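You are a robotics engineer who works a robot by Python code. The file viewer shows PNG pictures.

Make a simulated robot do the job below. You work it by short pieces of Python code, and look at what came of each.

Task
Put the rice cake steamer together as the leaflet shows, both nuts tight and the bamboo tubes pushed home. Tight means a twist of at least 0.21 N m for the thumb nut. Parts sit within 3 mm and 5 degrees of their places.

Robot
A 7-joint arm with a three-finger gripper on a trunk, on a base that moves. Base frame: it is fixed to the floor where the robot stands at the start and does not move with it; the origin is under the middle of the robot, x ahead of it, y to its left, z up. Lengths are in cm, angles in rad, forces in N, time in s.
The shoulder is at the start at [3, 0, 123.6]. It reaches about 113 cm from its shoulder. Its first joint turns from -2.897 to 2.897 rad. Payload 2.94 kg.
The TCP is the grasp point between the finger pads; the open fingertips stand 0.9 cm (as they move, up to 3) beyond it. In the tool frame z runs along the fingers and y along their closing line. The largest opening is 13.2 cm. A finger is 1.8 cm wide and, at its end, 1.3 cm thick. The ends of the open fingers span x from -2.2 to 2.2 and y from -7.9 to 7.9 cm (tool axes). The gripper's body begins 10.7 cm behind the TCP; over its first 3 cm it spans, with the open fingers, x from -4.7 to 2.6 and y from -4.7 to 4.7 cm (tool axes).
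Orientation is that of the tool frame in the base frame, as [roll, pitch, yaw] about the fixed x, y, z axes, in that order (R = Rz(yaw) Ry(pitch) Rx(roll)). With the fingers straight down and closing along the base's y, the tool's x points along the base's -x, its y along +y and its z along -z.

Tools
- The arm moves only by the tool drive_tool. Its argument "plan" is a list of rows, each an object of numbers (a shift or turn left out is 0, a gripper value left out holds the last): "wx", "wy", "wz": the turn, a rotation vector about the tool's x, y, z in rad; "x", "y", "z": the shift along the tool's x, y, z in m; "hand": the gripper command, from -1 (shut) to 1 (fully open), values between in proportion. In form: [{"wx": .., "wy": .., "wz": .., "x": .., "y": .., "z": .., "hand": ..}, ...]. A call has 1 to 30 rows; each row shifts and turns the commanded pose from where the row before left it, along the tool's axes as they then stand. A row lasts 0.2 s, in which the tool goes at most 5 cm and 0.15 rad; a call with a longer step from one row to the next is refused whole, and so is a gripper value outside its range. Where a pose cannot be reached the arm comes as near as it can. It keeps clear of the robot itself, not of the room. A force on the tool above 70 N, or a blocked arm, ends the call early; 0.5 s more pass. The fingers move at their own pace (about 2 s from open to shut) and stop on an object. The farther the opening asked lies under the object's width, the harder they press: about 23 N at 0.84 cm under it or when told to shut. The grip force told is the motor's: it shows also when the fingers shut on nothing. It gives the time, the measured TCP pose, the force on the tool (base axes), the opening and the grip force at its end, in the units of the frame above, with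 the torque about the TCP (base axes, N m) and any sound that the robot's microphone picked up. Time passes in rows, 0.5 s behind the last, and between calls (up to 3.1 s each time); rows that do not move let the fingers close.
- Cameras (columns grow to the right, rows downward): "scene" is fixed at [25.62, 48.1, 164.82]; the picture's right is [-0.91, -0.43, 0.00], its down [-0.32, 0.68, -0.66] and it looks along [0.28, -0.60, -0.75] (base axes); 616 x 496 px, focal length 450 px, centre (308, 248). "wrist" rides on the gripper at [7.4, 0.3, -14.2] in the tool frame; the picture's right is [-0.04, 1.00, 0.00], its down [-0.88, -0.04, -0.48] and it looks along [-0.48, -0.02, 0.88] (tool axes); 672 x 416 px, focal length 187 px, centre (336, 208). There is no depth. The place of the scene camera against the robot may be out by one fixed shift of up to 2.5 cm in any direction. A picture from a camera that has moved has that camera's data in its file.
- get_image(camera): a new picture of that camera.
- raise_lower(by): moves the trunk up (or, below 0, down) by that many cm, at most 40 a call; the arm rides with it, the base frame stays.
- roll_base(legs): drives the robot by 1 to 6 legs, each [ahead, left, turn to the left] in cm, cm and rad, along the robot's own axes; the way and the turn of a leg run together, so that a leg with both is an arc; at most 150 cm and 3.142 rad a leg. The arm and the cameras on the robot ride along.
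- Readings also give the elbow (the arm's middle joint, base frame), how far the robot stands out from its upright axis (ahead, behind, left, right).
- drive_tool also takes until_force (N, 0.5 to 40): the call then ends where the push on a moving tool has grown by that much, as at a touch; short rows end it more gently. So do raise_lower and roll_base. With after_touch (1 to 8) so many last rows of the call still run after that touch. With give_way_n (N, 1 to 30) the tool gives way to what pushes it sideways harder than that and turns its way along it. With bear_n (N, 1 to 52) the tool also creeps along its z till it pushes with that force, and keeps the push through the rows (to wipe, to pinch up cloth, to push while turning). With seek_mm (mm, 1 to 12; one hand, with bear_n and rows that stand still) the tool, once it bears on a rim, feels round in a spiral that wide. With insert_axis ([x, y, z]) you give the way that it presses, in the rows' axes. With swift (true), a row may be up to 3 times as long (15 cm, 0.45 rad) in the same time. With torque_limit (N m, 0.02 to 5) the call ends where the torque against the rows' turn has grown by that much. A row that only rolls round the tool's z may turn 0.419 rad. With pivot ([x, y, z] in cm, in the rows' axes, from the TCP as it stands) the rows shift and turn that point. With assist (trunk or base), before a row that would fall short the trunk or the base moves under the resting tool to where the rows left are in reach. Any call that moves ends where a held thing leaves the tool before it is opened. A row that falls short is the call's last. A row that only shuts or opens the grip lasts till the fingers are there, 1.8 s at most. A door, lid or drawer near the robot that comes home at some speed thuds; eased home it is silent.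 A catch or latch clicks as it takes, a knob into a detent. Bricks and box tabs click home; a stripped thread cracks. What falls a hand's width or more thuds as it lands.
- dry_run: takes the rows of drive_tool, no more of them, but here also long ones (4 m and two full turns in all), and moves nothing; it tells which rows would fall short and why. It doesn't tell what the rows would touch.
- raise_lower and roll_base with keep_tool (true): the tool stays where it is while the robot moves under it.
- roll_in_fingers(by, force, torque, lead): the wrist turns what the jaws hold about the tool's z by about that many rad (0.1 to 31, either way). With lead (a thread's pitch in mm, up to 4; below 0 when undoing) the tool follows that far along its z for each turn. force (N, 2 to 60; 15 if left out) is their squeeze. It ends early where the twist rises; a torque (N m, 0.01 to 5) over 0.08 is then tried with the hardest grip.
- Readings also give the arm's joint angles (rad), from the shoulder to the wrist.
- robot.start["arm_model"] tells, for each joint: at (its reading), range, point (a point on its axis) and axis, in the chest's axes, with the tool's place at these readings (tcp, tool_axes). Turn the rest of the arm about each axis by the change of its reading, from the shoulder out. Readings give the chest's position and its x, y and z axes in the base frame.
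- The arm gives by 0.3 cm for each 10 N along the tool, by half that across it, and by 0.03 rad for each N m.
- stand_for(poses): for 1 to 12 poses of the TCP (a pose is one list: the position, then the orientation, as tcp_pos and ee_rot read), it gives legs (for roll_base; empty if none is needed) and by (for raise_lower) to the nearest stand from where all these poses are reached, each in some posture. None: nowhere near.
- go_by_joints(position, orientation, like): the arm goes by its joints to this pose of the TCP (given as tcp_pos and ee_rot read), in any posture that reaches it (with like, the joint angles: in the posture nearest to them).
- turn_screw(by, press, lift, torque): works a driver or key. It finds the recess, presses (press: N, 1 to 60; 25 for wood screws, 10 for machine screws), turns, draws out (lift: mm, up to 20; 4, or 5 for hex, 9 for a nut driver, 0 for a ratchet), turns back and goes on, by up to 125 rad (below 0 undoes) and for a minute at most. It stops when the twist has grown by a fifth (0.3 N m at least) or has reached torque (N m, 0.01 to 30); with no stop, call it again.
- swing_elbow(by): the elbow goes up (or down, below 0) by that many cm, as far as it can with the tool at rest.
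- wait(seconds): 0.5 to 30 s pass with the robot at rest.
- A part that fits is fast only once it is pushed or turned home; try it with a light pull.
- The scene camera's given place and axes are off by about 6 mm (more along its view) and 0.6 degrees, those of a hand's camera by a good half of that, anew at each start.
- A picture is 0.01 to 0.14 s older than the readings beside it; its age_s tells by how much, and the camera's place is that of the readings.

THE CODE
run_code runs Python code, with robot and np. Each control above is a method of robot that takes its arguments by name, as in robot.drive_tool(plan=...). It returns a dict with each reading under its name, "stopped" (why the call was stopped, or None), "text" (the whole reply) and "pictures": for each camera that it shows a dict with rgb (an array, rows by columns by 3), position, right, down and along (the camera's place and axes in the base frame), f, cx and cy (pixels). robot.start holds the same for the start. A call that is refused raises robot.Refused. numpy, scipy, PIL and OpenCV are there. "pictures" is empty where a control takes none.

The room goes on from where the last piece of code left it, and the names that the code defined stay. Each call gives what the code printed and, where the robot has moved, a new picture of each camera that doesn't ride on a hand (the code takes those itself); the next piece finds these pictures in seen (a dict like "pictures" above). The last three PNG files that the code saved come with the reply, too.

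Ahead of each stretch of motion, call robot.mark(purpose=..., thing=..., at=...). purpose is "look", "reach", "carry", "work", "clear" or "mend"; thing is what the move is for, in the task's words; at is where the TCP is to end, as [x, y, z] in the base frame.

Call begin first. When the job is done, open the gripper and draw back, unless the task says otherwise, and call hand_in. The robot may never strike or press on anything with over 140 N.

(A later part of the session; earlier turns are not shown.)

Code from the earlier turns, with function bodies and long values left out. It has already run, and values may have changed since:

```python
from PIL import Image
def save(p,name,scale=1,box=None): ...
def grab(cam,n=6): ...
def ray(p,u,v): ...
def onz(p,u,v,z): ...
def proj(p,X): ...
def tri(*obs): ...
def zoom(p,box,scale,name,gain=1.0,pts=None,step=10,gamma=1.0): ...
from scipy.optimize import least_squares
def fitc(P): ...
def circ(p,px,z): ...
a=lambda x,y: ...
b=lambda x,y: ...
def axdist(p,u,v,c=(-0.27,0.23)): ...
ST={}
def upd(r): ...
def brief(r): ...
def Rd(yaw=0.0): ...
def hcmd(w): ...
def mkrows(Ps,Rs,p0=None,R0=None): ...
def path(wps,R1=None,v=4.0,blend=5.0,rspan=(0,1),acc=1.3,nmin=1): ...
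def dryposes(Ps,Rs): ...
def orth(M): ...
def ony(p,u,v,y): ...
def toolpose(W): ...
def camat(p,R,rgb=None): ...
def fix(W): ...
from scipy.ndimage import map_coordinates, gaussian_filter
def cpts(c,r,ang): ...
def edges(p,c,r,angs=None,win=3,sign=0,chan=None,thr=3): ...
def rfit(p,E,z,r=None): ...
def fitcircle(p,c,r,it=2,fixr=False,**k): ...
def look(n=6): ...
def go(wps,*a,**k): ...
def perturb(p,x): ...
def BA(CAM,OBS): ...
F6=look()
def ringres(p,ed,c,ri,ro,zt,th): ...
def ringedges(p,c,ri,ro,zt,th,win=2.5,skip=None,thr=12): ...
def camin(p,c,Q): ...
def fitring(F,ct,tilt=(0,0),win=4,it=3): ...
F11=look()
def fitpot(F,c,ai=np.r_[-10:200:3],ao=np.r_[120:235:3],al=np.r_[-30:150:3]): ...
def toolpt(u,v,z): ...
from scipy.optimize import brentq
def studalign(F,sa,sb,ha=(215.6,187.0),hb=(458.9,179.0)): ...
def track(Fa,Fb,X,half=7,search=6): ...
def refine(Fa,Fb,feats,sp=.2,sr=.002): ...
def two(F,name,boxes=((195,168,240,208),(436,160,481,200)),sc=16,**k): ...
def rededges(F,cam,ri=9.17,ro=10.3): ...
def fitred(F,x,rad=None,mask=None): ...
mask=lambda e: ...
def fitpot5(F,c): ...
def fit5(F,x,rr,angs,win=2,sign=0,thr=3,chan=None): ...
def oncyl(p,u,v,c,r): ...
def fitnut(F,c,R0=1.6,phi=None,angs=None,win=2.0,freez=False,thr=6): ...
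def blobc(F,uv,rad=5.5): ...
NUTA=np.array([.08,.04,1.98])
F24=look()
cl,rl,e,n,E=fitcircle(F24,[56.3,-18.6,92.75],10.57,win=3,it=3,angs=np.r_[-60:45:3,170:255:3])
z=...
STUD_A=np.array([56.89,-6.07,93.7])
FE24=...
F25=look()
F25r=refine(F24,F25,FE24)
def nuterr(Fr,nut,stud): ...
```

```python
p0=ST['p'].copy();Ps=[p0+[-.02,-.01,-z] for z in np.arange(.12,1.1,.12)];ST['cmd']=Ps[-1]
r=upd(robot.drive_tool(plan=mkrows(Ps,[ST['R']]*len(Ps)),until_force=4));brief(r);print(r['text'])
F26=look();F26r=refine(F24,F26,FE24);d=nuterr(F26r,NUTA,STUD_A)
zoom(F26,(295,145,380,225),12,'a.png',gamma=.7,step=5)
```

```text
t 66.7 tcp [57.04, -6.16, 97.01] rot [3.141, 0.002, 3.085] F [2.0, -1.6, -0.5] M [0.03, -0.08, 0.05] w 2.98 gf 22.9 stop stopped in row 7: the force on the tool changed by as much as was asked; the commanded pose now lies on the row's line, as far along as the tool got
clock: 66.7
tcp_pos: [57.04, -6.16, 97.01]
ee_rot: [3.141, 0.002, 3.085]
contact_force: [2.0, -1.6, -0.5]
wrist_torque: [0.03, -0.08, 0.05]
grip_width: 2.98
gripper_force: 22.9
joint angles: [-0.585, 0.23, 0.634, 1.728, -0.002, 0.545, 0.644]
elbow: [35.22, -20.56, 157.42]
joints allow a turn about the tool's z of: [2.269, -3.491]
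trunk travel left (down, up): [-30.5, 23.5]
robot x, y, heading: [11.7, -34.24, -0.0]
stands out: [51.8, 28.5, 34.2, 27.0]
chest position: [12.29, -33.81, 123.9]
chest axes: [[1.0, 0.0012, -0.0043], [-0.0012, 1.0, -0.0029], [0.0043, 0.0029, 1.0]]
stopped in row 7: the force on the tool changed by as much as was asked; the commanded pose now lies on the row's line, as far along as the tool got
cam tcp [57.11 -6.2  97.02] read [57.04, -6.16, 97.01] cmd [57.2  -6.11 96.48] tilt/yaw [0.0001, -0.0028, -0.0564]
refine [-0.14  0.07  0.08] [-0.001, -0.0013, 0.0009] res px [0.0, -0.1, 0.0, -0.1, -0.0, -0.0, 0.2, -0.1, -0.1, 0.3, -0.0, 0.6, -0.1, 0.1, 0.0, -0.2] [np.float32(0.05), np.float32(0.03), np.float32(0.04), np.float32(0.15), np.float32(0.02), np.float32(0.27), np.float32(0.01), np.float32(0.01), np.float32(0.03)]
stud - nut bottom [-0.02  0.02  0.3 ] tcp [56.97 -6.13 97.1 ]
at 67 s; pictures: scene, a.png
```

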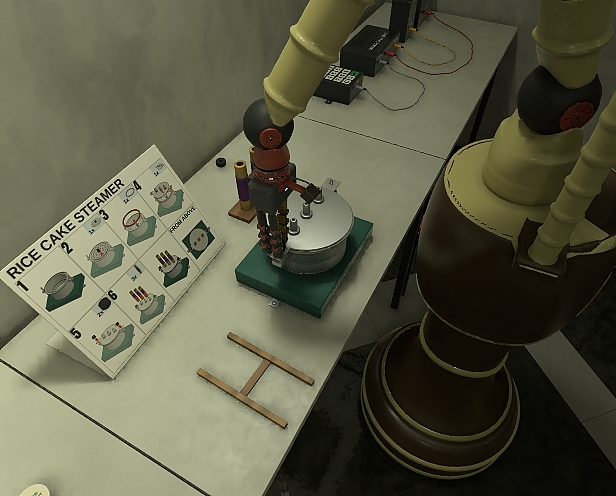

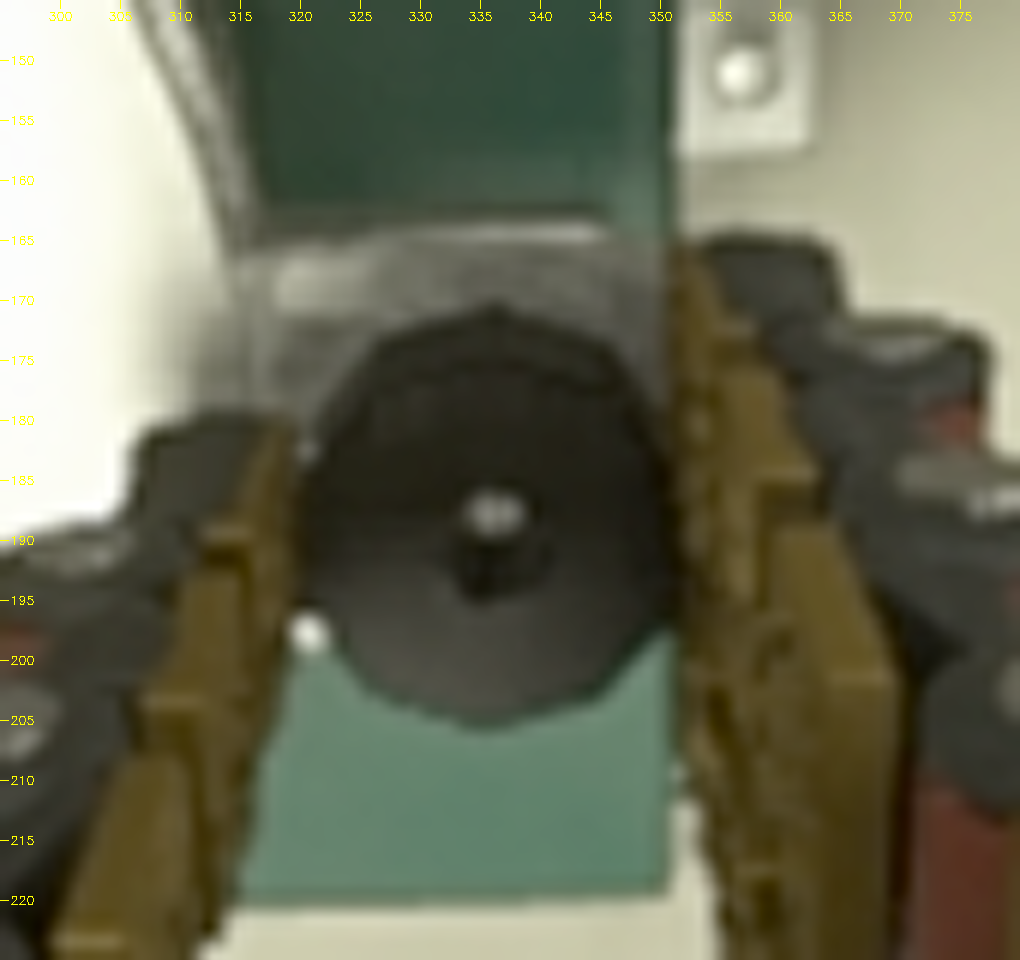

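```python
robot.mark(purpose='work',thing='thumb nut',at=[57.0,-6.15,96.4])
rows=[dict(wz=w) for w in (.15,.25,.3,.3,.3,.3,.3,.2)]
r=upd(robot.drive_tool(plan=rows,bear_n=4,torque_limit=0.15));print(r['text'])
F27=look()
zoom(F27,(0,0,672,416),2,'w.png',step=50)
zoom(F27,(295,145,380,225),12,'a.png',gamma=.7,step=5)
```

```text
clock: 68.7
tcp_pos: [56.77, -6.22, 96.96]
ee_rot: [3.141, 0.004, 0.987]
contact_force: [-1.1, -1.9, 5.0]
wrist_torque: [-0.03, 0.07, 0.04]
grip_width: 2.98
gripper_force: 23.1
joint angles: [-0.585, 0.236, 0.634, 1.723, -0.002, 0.55, 2.74]
elbow: [35.74, -20.38, 157.05]
joints allow a turn about the tool's z of: [0.175, -5.76]
trunk travel left (down, up): [-30.5, 23.5]
robot x, y, heading: [11.7, -34.24, -0.0]
stands out: [51.8, 28.5, 36.4, 27.0]
chest position: [12.21, -33.99, 123.93]
chest axes: [[1.0, 0.0012, -0.0034], [-0.0012, 1.0, -0.0025], [0.0033, 0.0025, 1.0]]
cam tcp [56.96 -6.21 96.99] read [56.77, -6.22, 96.96] cmd [57.2  -6.11 96.48] tilt/yaw [-0.0031, -0.0028, -2.1533]
at 69 s; pictures: scene, w.png, a.png
```

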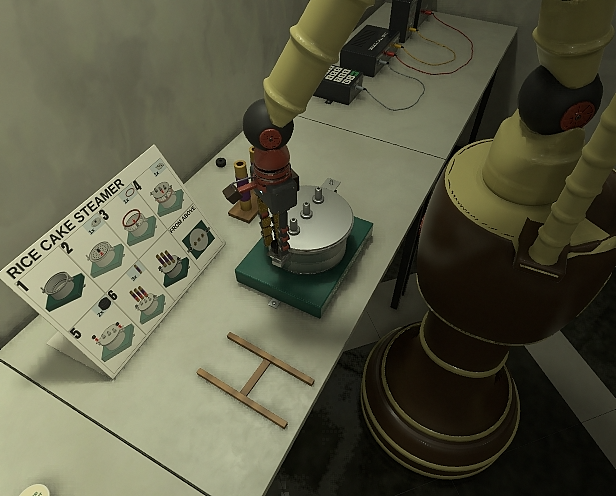

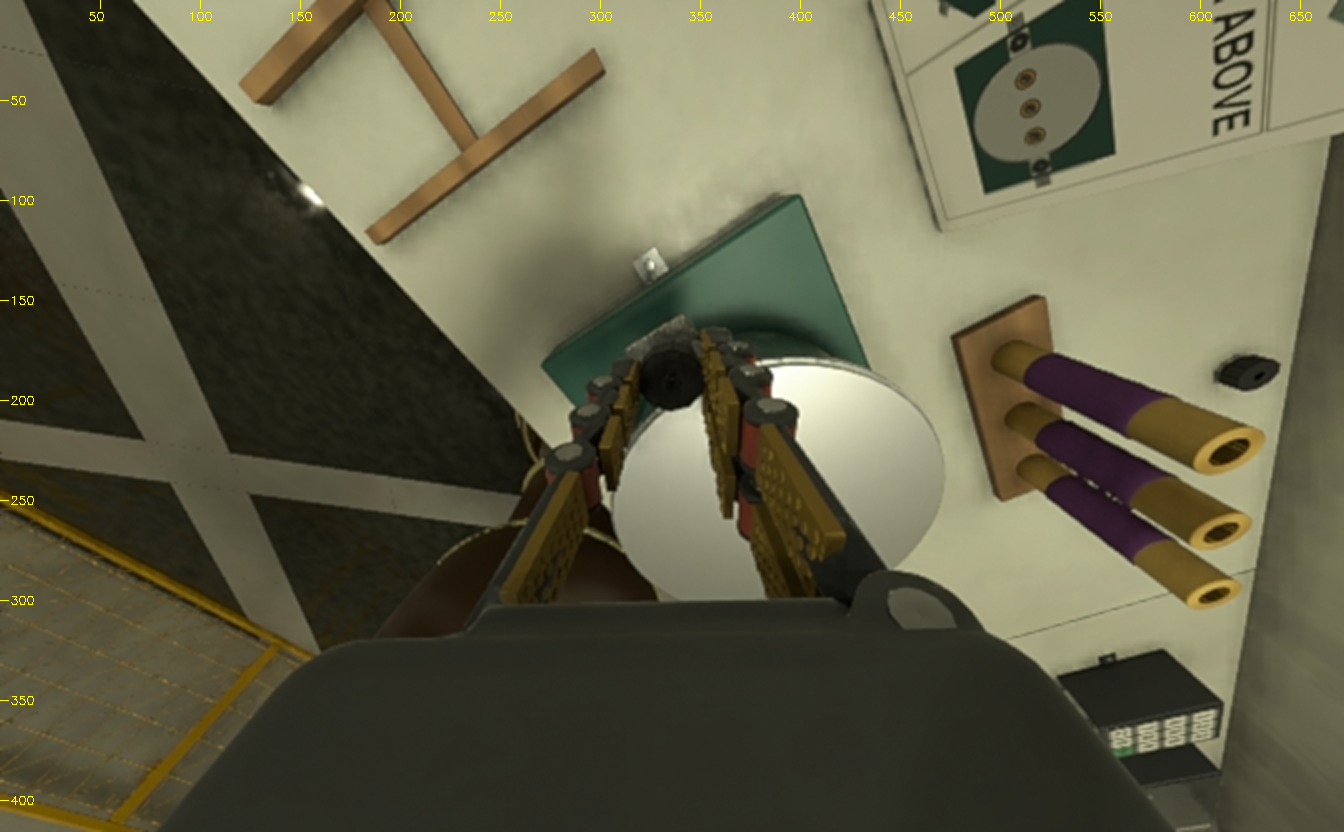

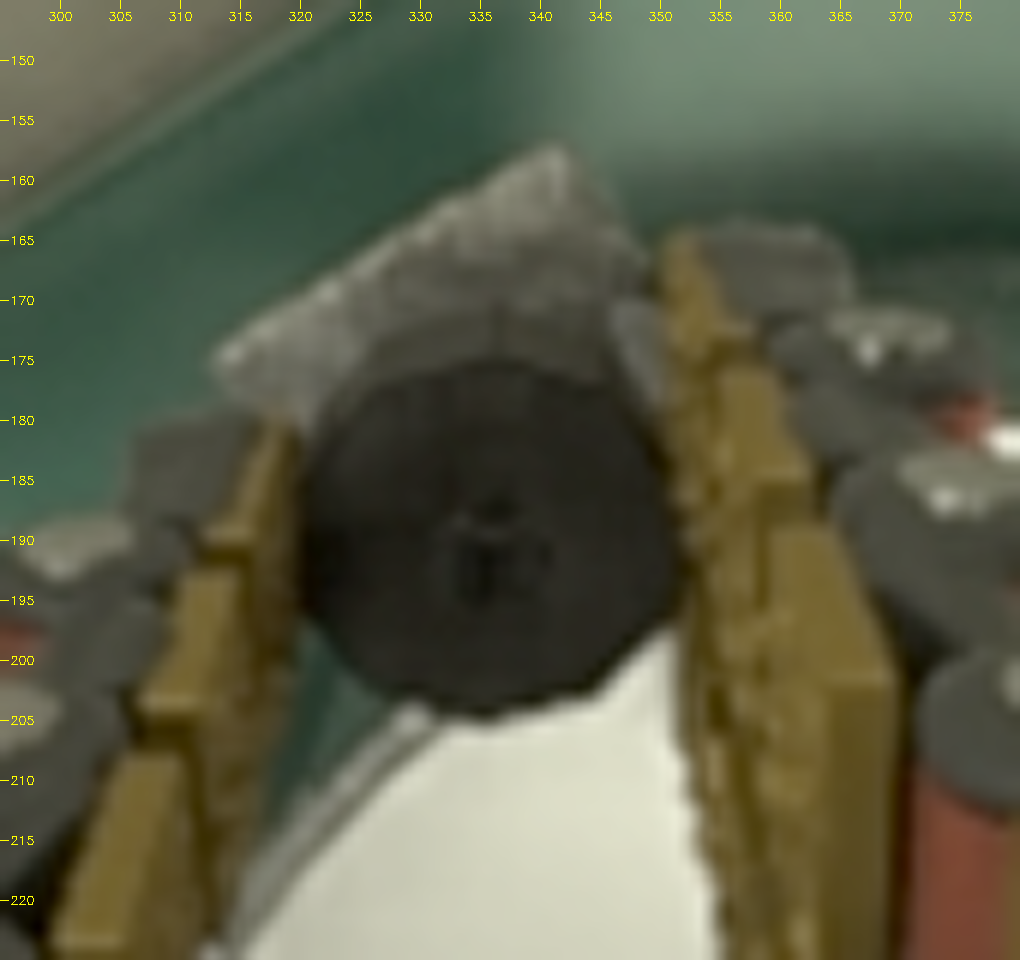

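```python
r=upd(robot.roll_in_fingers(by=18,force=15,torque=0.06,lead=1.25));print(r['text'])
F28=look()
zoom(F28,(0,0,672,416),2,'w.png',step=50)
zoom(F28,(295,145,380,225),12,'a.png',gamma=.6,step=5)
S28=grab('scene');zoom(S28,(240,165,370,285),8,'b.png')
```

```text
clock: 137.2
tcp_pos: [56.83, -6.32, 96.6]
ee_rot: [-3.141, -0.003, 1.831]
contact_force: [-0.6, 0.0, -0.6]
mean force: [-0.04, 0.1, -0.11]
wrist_torque: [-0.01, 0.0, 0.01]
grip_width: 4.49
gripper_force: 0.1
joint angles: [-0.581, 0.225, 0.653, 1.714, 0.009, 0.543, 1.887]
elbow: [35.48, -20.54, 157.08]
trunk travel left (down, up): [-30.5, 23.5]
robot x, y, heading: [11.7, -34.24, -0.0]
stands out: [51.8, 28.5, 37.3, 27.0]
chest position: [12.28, -33.79, 124.01]
chest axes: [[1.0, 0.0012, -0.0038], [-0.0012, 1.0, -0.0031], [0.0038, 0.0031, 1.0]]
fingers rolled: 17.994
strokes: 7
cam tcp [57.02 -6.2  96.73] read [56.83, -6.32, 96.6] cmd [57.2  -6.11 96.48] tilt/yaw [0.0033, 0.0011, -1.3113]
at 137 s; pictures: scene, w.png, a.png, b.png
```

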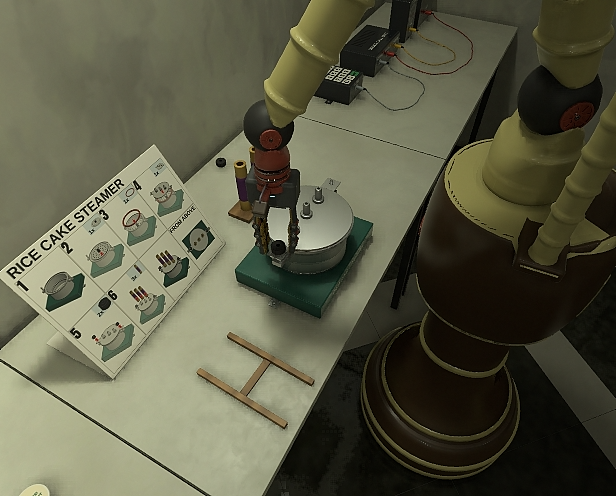

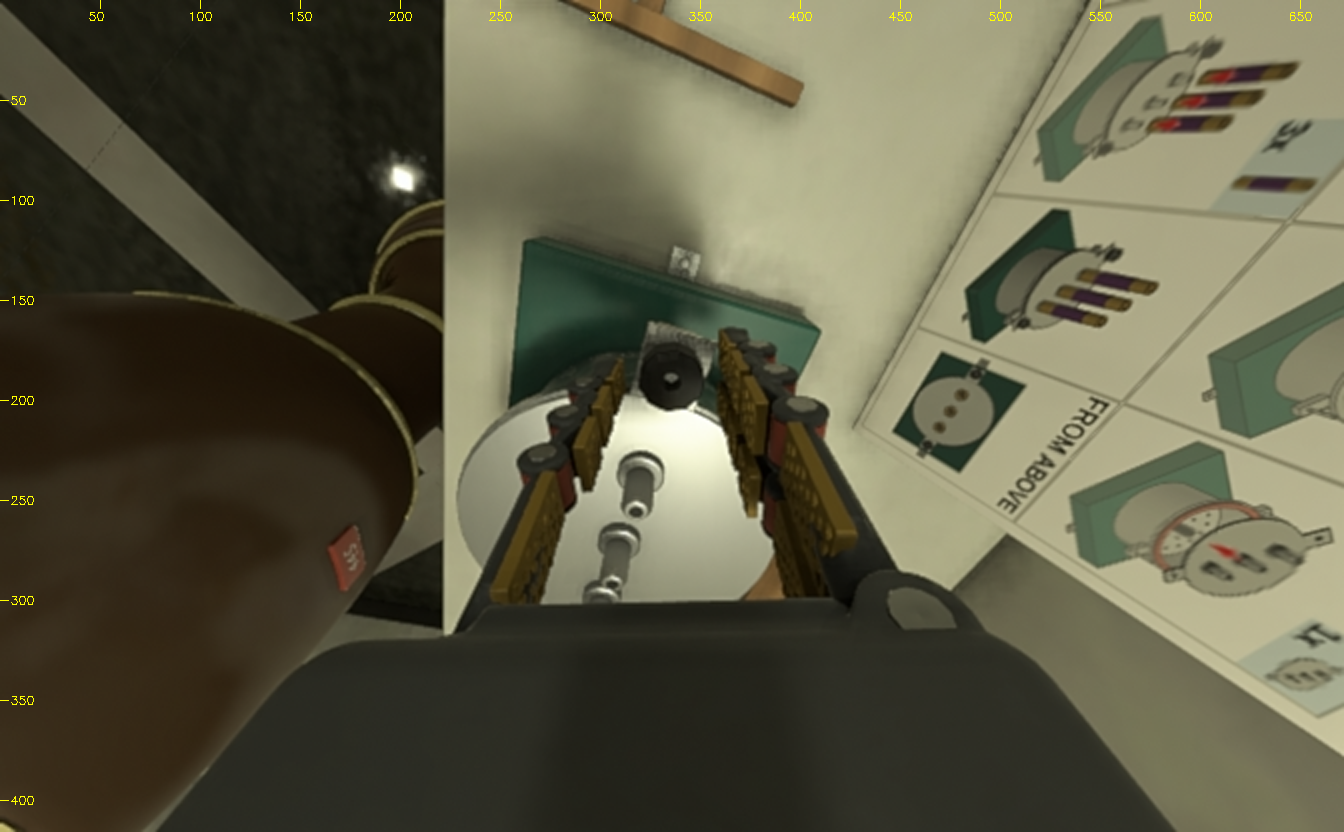

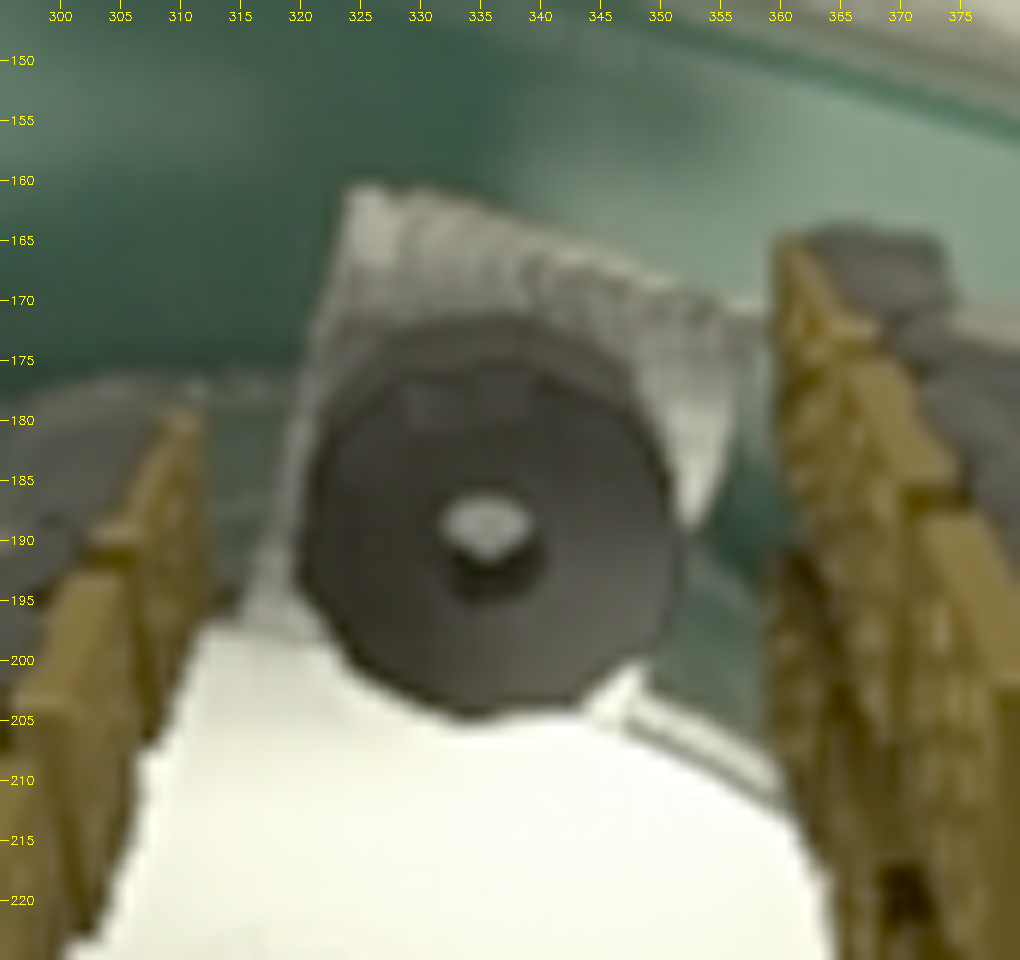

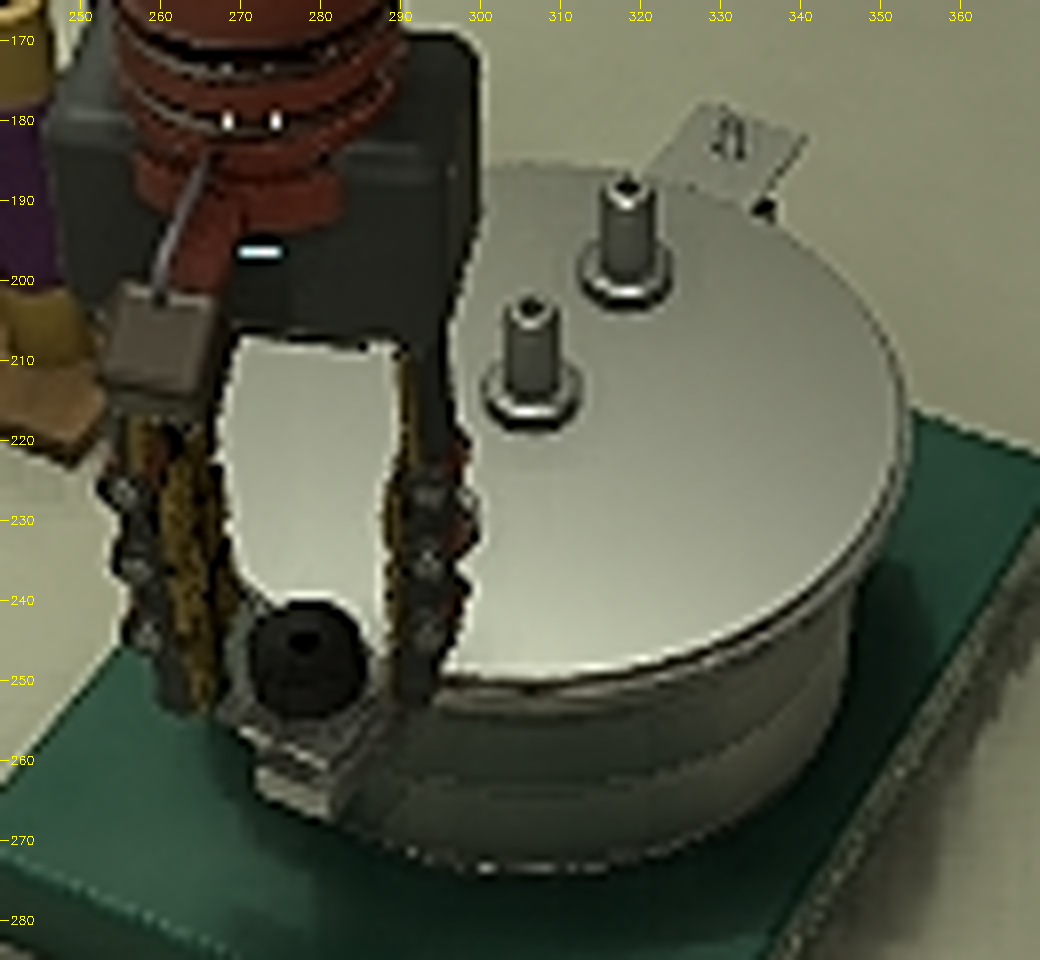

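```python
def cyl(F,c,r,z0,z1,n=40):
    an=np.linspace(0,2*np.pi,n,endpoint=False)
    return np.r_[proj(F,cpts([c[0],c[1],z0],r,an)),proj(F,cpts([c[0],c[1],z1],r,an))]
ims=[]
for F,uv,bx in ((F27,(629,187.6),(600,165,650,205)),(F11,(661.3,135),(622,112,672,152)),(F6,(517.7,225.4),(490,203,540,243))):
    zoom(F,bx,10,'a.png',gamma=.45,step=10);i1=np.array(Image.open('a.png'))
    c=onz(F,*uv,79.75);zoom(F,bx,10,'a.png',gamma=.45,step=10,pts=cyl(F,c,1.57,79.75,78.35));ims.append(np.vstack([i1,np.array(Image.open('a.png'))]));print(c)
Image.fromarray(np.hstack(ims)).save('a.png')
zoom(F28,(430,140,560,260),9,'b.png',gamma=.8)
```

```text
[ 96.44 -42.01  79.75]
[71.75 17.01 79.75]
[71.62 16.79 79.75]
at 137 s; pictures: a.png, b.png
```

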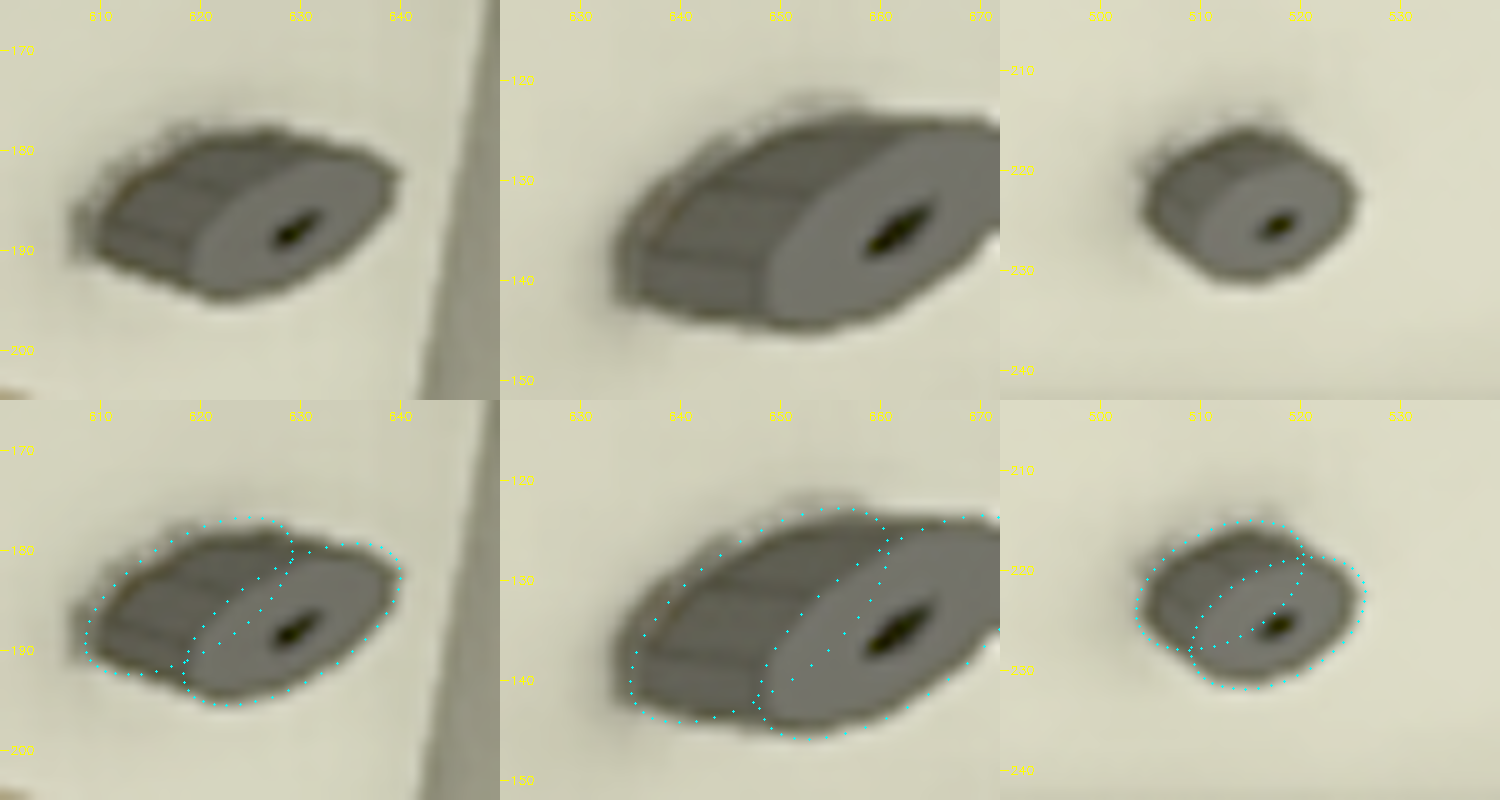

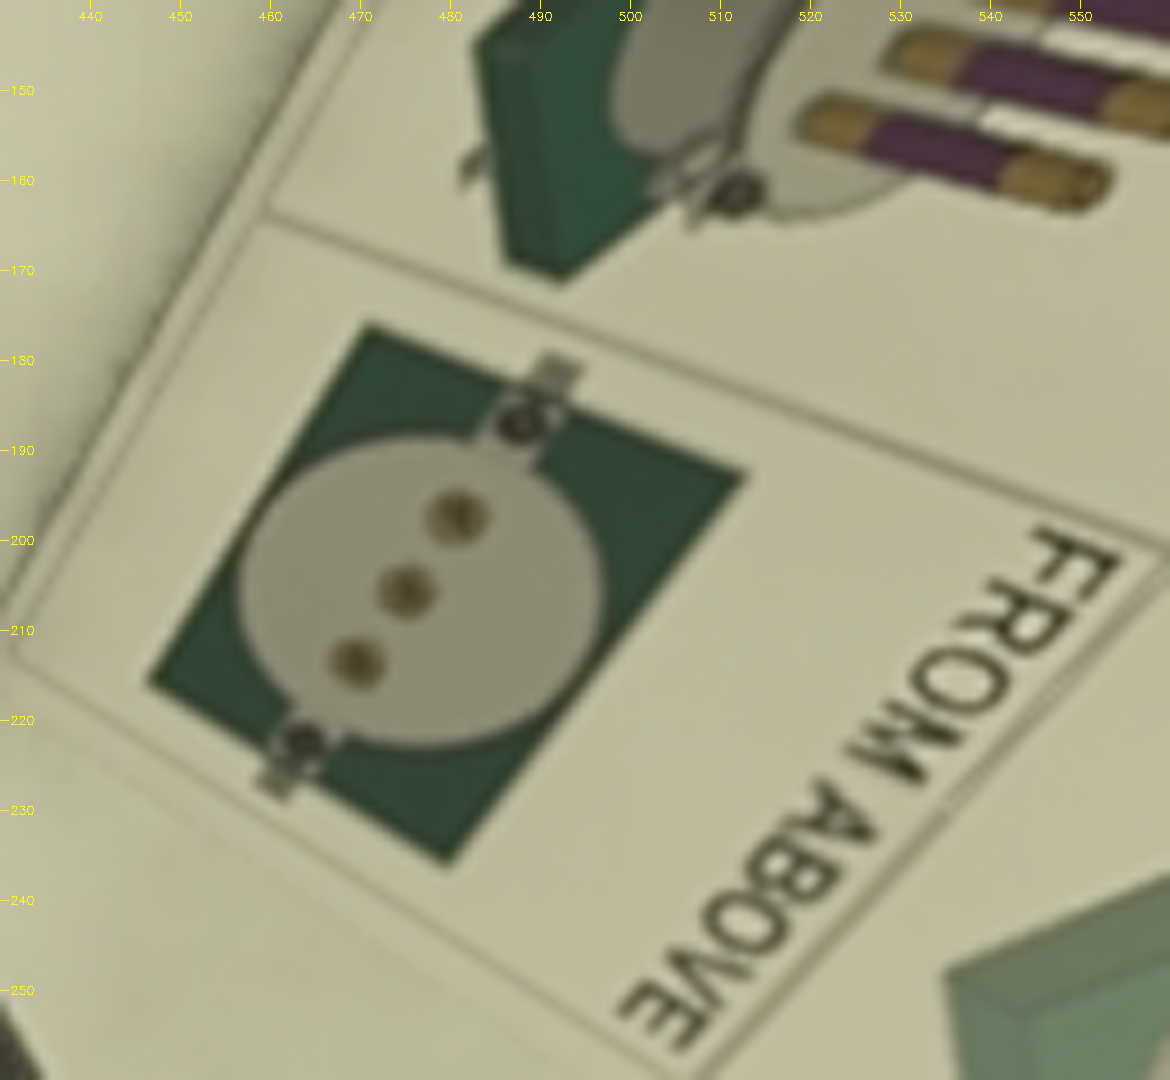

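```python
def scene_shift(S_,ref,box):
    x0,y0,x1,y1=box;A=ref['rgb'].astype(float).mean(2);B=S_['rgb'].astype(float).mean(2)
    yy,xx=np.mgrid[y0:y1,x0:x1];t=A[yy,xx]
    f=lambda d:(lambda v:((v-v.mean())/v.std()-(t-t.mean())/t.std()).ravel())(map_coordinates(B,[yy+d[1],xx+d[0]],order=1))
    b_=min([(np.sum(f([0,j])**2),j) for j in np.arange(-5,3,.5)])[1]
    return least_squares(f,[0.01,b_+.01]).x
for i in range(5):
    r=upd(robot.roll_in_fingers(by=5.1,force=15,torque=0.06,lead=1.25))
    extra=[l for l in r['text'].split('\n')[14:]]
    S_=grab('scene',4);sh=scene_shift(S_,S28,(312,186,325,205))
    print(r['clock'],r['tcp_pos'],r['ee_rot'],r['stopped'],extra,'far nozzle shift',sh)
    if r['stopped'] or abs(sh[1])>.35 or r.get('fingers rolled',5.1)<4.9: break
print(r['text'])
F29=look()
zoom(F29,(295,145,380,225),12,'a.png',gamma=.6,step=5)
zoom(S_,(240,165,370,285),8,'b.png')
```

```text
178.1 [56.86, -6.32, 96.57] [3.141, 0.011, -3.041] the twist at the wrist rose to the torque asked for ['chest axes: [[1.0, 0.0012, -0.0038], [-0.0012, 1.0, -0.003], [0.0038, 0.003, 1.0]]', 'fingers rolled: 4.311', 'strokes: 6', 'stopped: the twist at the wrist rose to the torque asked for'] far nozzle shift [ 0.01 -0.  ]
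clock: 178.1
tcp_pos: [56.86, -6.32, 96.57]
ee_rot: [3.141, 0.011, -3.041]
contact_force: [0.6, -0.3, 0.1]
mean force: [0.2, 0.68, -0.3]
wrist_torque: [0.02, 0.02, 0.0]
grip_width: 4.47
gripper_force: 0.0
joint angles: [-0.586, 0.218, 0.663, 1.712, -0.009, 0.534, 0.494]
elbow: [35.58, -20.21, 156.74]
trunk travel left (down, up): [-30.5, 23.5]
robot x, y, heading: [11.7, -34.24, -0.0]
stands out: [51.5, 28.5, 34.3, 27.0]
chest position: [12.27, -33.8, 124.01]
chest axes: [[1.0, 0.0012, -0.0038], [-0.0012, 1.0, -0.003], [0.0038, 0.003, 1.0]]
fingers rolled: 4.311
strokes: 6
stopped: the twist at the wrist rose to the torque asked for
cam tcp [56.98 -6.12 96.66] read [56.86, -6.32, 96.57] cmd [57.2  -6.11 96.48] tilt/yaw [0.0003, -0.0118, 0.1024]
at 178 s; pictures: scene, a.png, b.png
```

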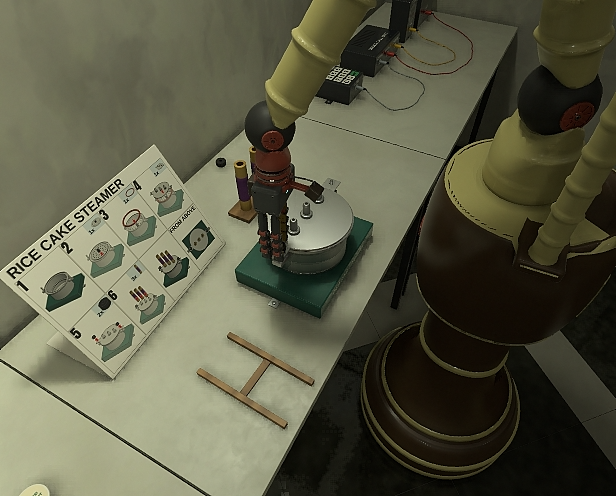

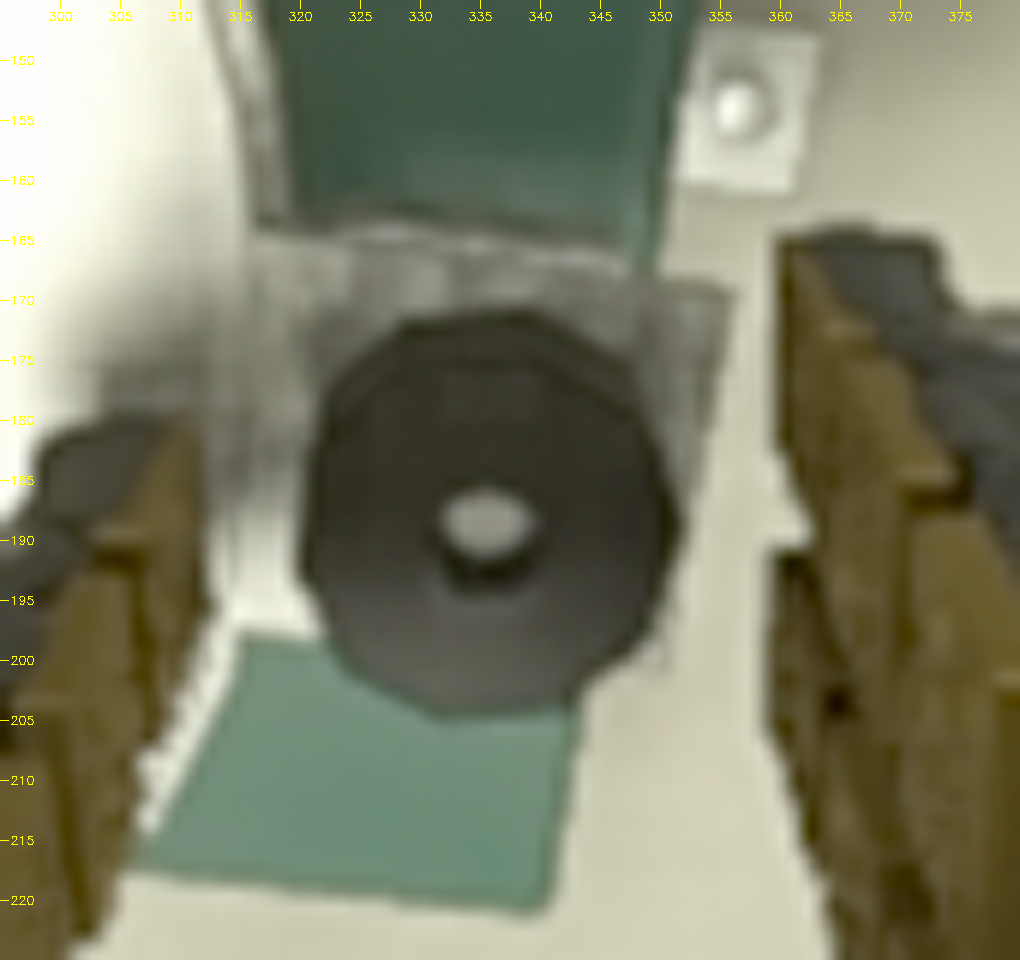

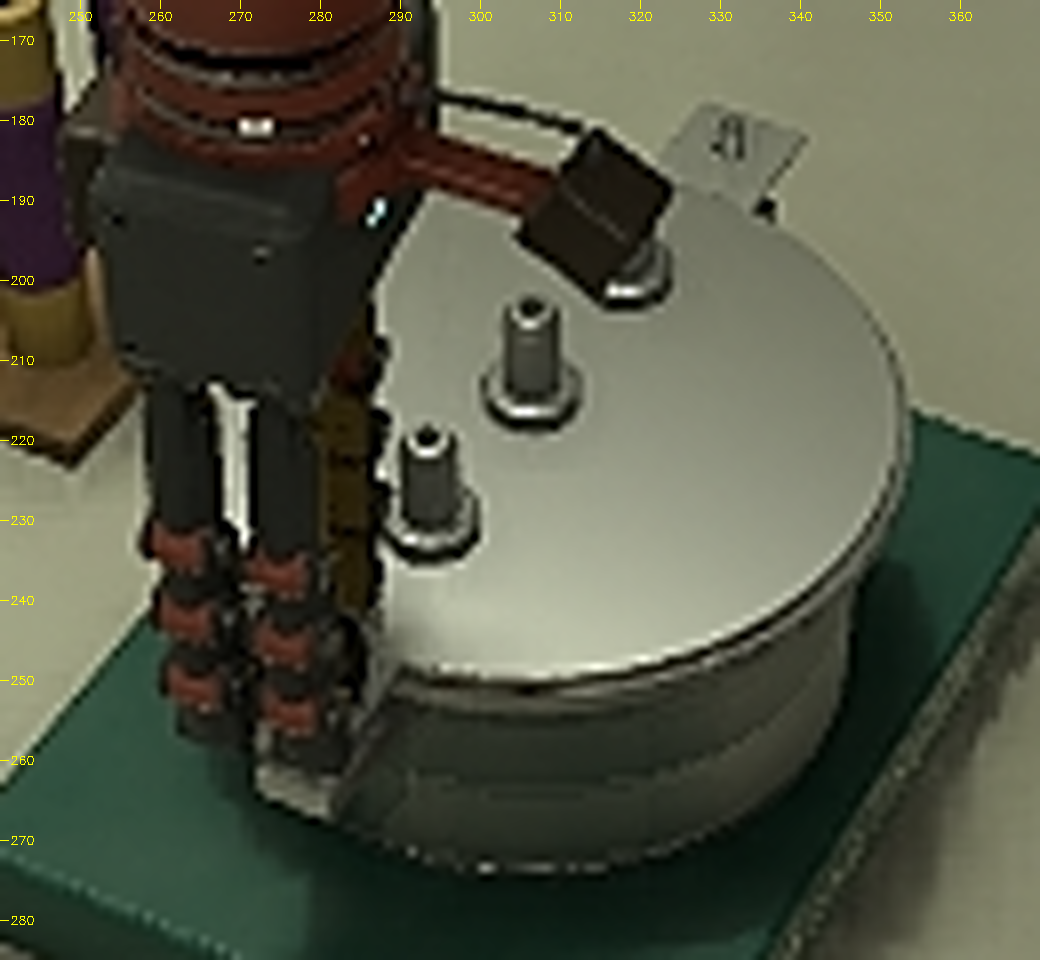

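```python
r=upd(robot.roll_in_fingers(by=4,force=20,torque=0.32,lead=1.25));print(r['text'])
F30=look();S30=grab('scene',4)
print(scene_shift(S30,S28,(325,175,343,189)),scene_shift(S30,S28,(300,201,313,220)))
zoom(F30,(295,145,380,225),12,'a.png',gamma=.6,step=5)
zoom(S30,(240,165,370,285),8,'b.png')
```

```text
clock: 204.1
tcp_pos: [56.69, -6.26, 96.63]
ee_rot: [-3.133, 0.007, -3.047]
contact_force: [-0.3, 0.0, -0.8]
mean force: [-0.43, 0.68, -0.38]
wrist_torque: [-0.03, -0.01, -0.01]
grip_width: 4.47
gripper_force: 0.0
joint angles: [-0.59, 0.216, 0.667, 1.71, -0.016, 0.539, 0.511]
elbow: [35.21, -20.19, 156.93]
trunk travel left (down, up): [-30.5, 23.5]
robot x, y, heading: [11.7, -34.24, -0.0]
stands out: [51.4, 28.5, 34.4, 27.0]
chest position: [12.28, -33.79, 124.01]
chest axes: [[1.0, 0.0012, -0.0038], [-0.0012, 1.0, -0.0031], [0.0038, 0.0031, 1.0]]
fingers rolled: 3.368
strokes: 4
stopped: the twist at the wrist rose to the torque asked for
cam tcp [56.81 -6.18 96.62] read [56.69, -6.26, 96.63] cmd [57.2  -6.11 96.48] tilt/yaw [-0.0052, -0.0078, 0.0947]
[ 0.  -2.5] [ 0.02 -0.83]
at 204 s; pictures: scene, a.png, b.png
```

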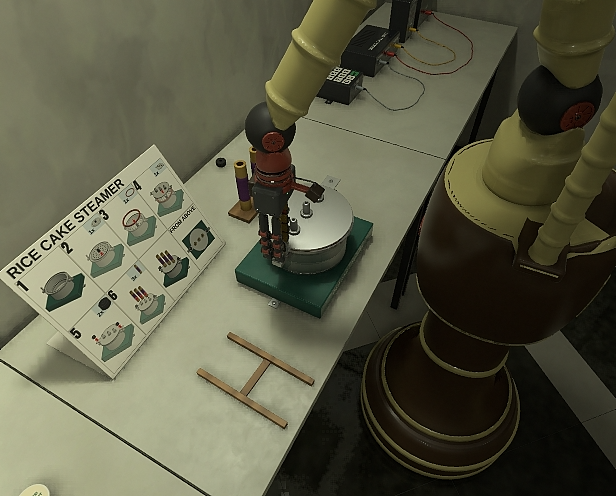

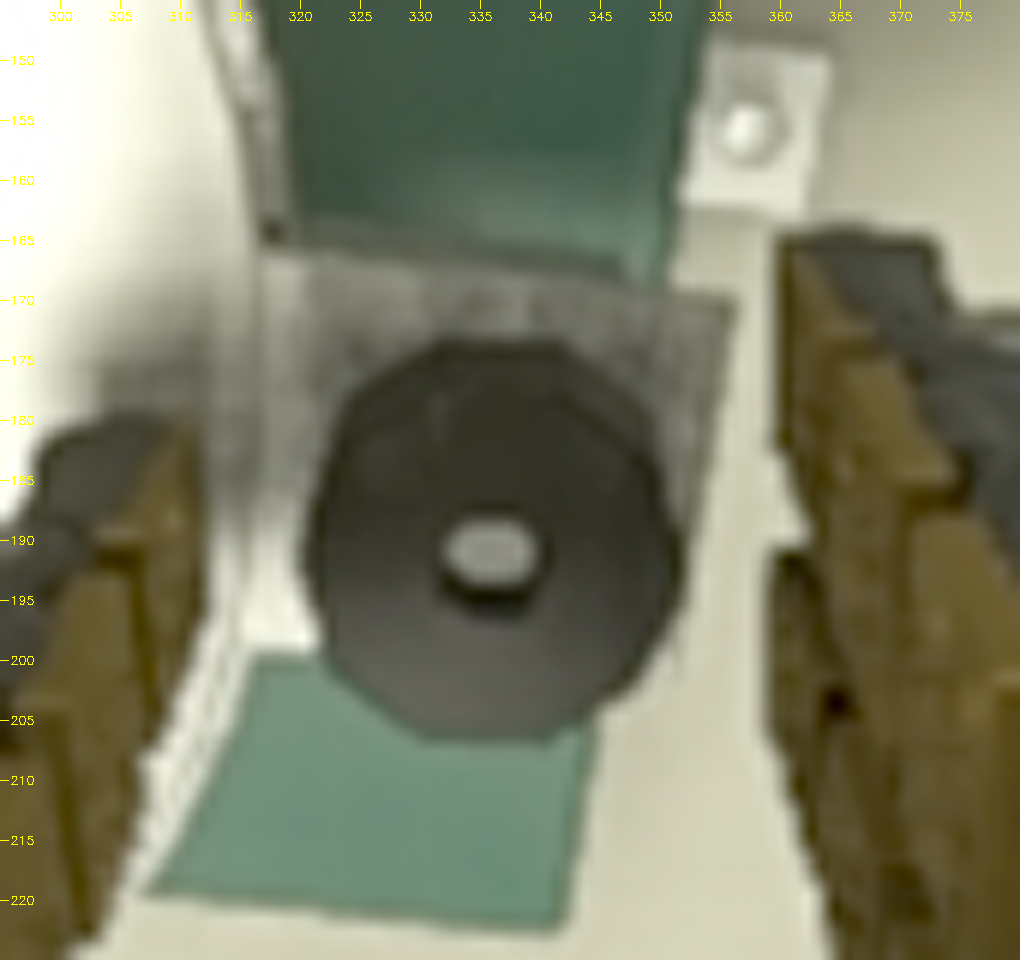

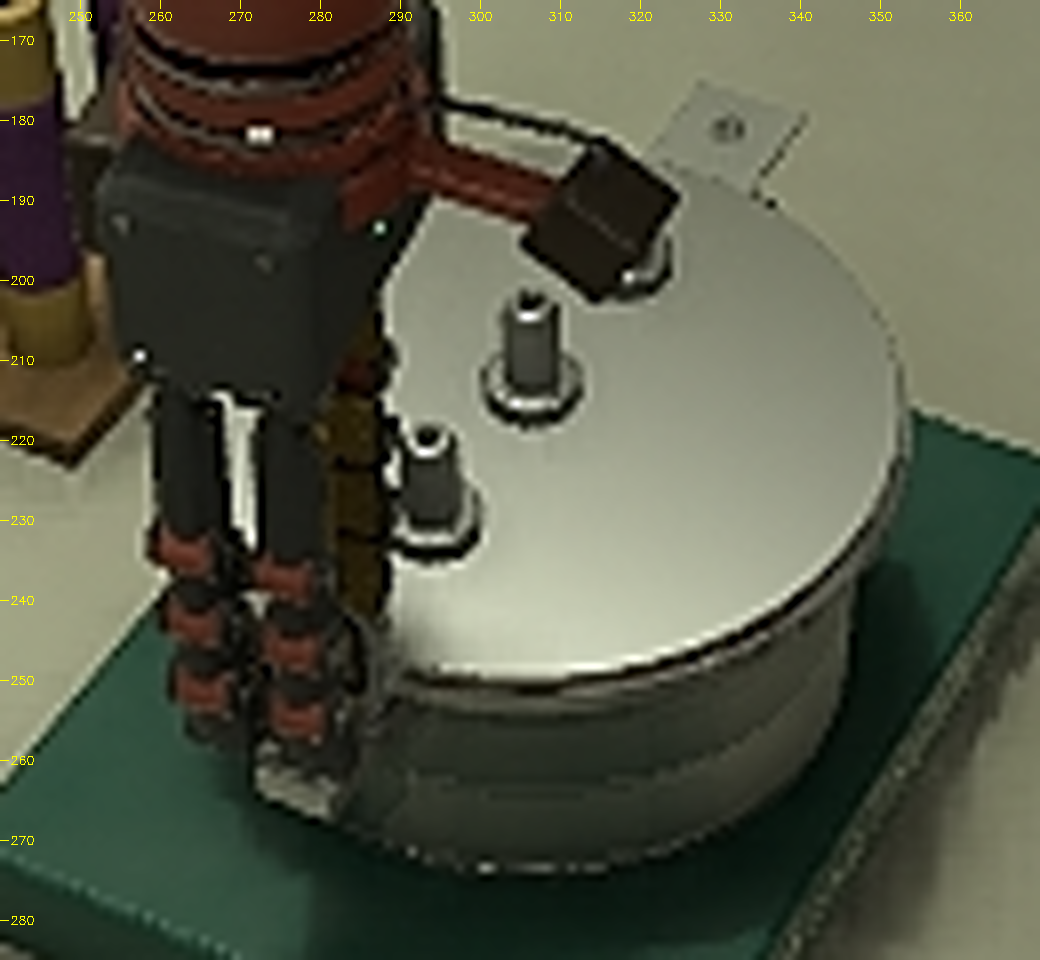

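```python
robot.mark(purpose='mend',thing='thumb nut',at=[56.9,-6.15,96.65])
rows=mkrows([ST['p']+ST['R']@np.array([-.07,0,0])],[Rd(.0947)])+[dict(hand=-1.0)]
ws=[.08,.16]+[.25]*11+[.14,.07]
rows+=[dict(wz=-w,z=-w*.00125/(2*np.pi)) for w in ws]+[dict(),dict()]
r=upd(robot.drive_tool(plan=rows));print(r['text'])
F31=look();S31=grab('scene',4)
print(scene_shift(S31,S28,(325,175,343,189)),scene_shift(S31,S28,(300,201,313,220)),scene_shift(S31,S28,(312,186,325,205)))
zoom(F31,(0,0,672,416),2,'a.png',step=50)
zoom(S31,(240,165,370,285),8,'b.png')
```

```text
clock: 208.8
tcp_pos: [57.08, -6.19, 96.73]
ee_rot: [3.141, -0.014, 0.151]
contact_force: [9.0, 1.4, 0.2]
mean force: [9.61, 1.18, 0.16]
wrist_torque: [0.02, -0.11, -0.03]
grip_width: 2.99
gripper_force: 22.8
joint angles: [-0.586, 0.215, 0.667, 1.714, -0.01, 0.527, -2.697]
elbow: [35.5, -20.33, 156.97]
joints allow a turn about the tool's z of: [5.585, -0.175]
trunk travel left (down, up): [-30.5, 23.5]
robot x, y, heading: [11.7, -34.24, -0.0]
stands out: [54.7, 28.5, 34.2, 27.0]
chest position: [12.43, -33.7, 123.98]
chest axes: [[1.0, 0.0013, -0.0055], [-0.0013, 1.0, -0.0033], [0.0055, 0.0034, 1.0]]
cam tcp [57.15 -6.2  96.57] read [57.08, -6.19, 96.73] cmd [57.2  -6.11 96.48] tilt/yaw [0.0196, 0.0012, -2.9897]
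[0.07 0.17] [0.22 0.04] [ 0.28 -0.17]
at 209 s; pictures: scene, a.png, b.png
```

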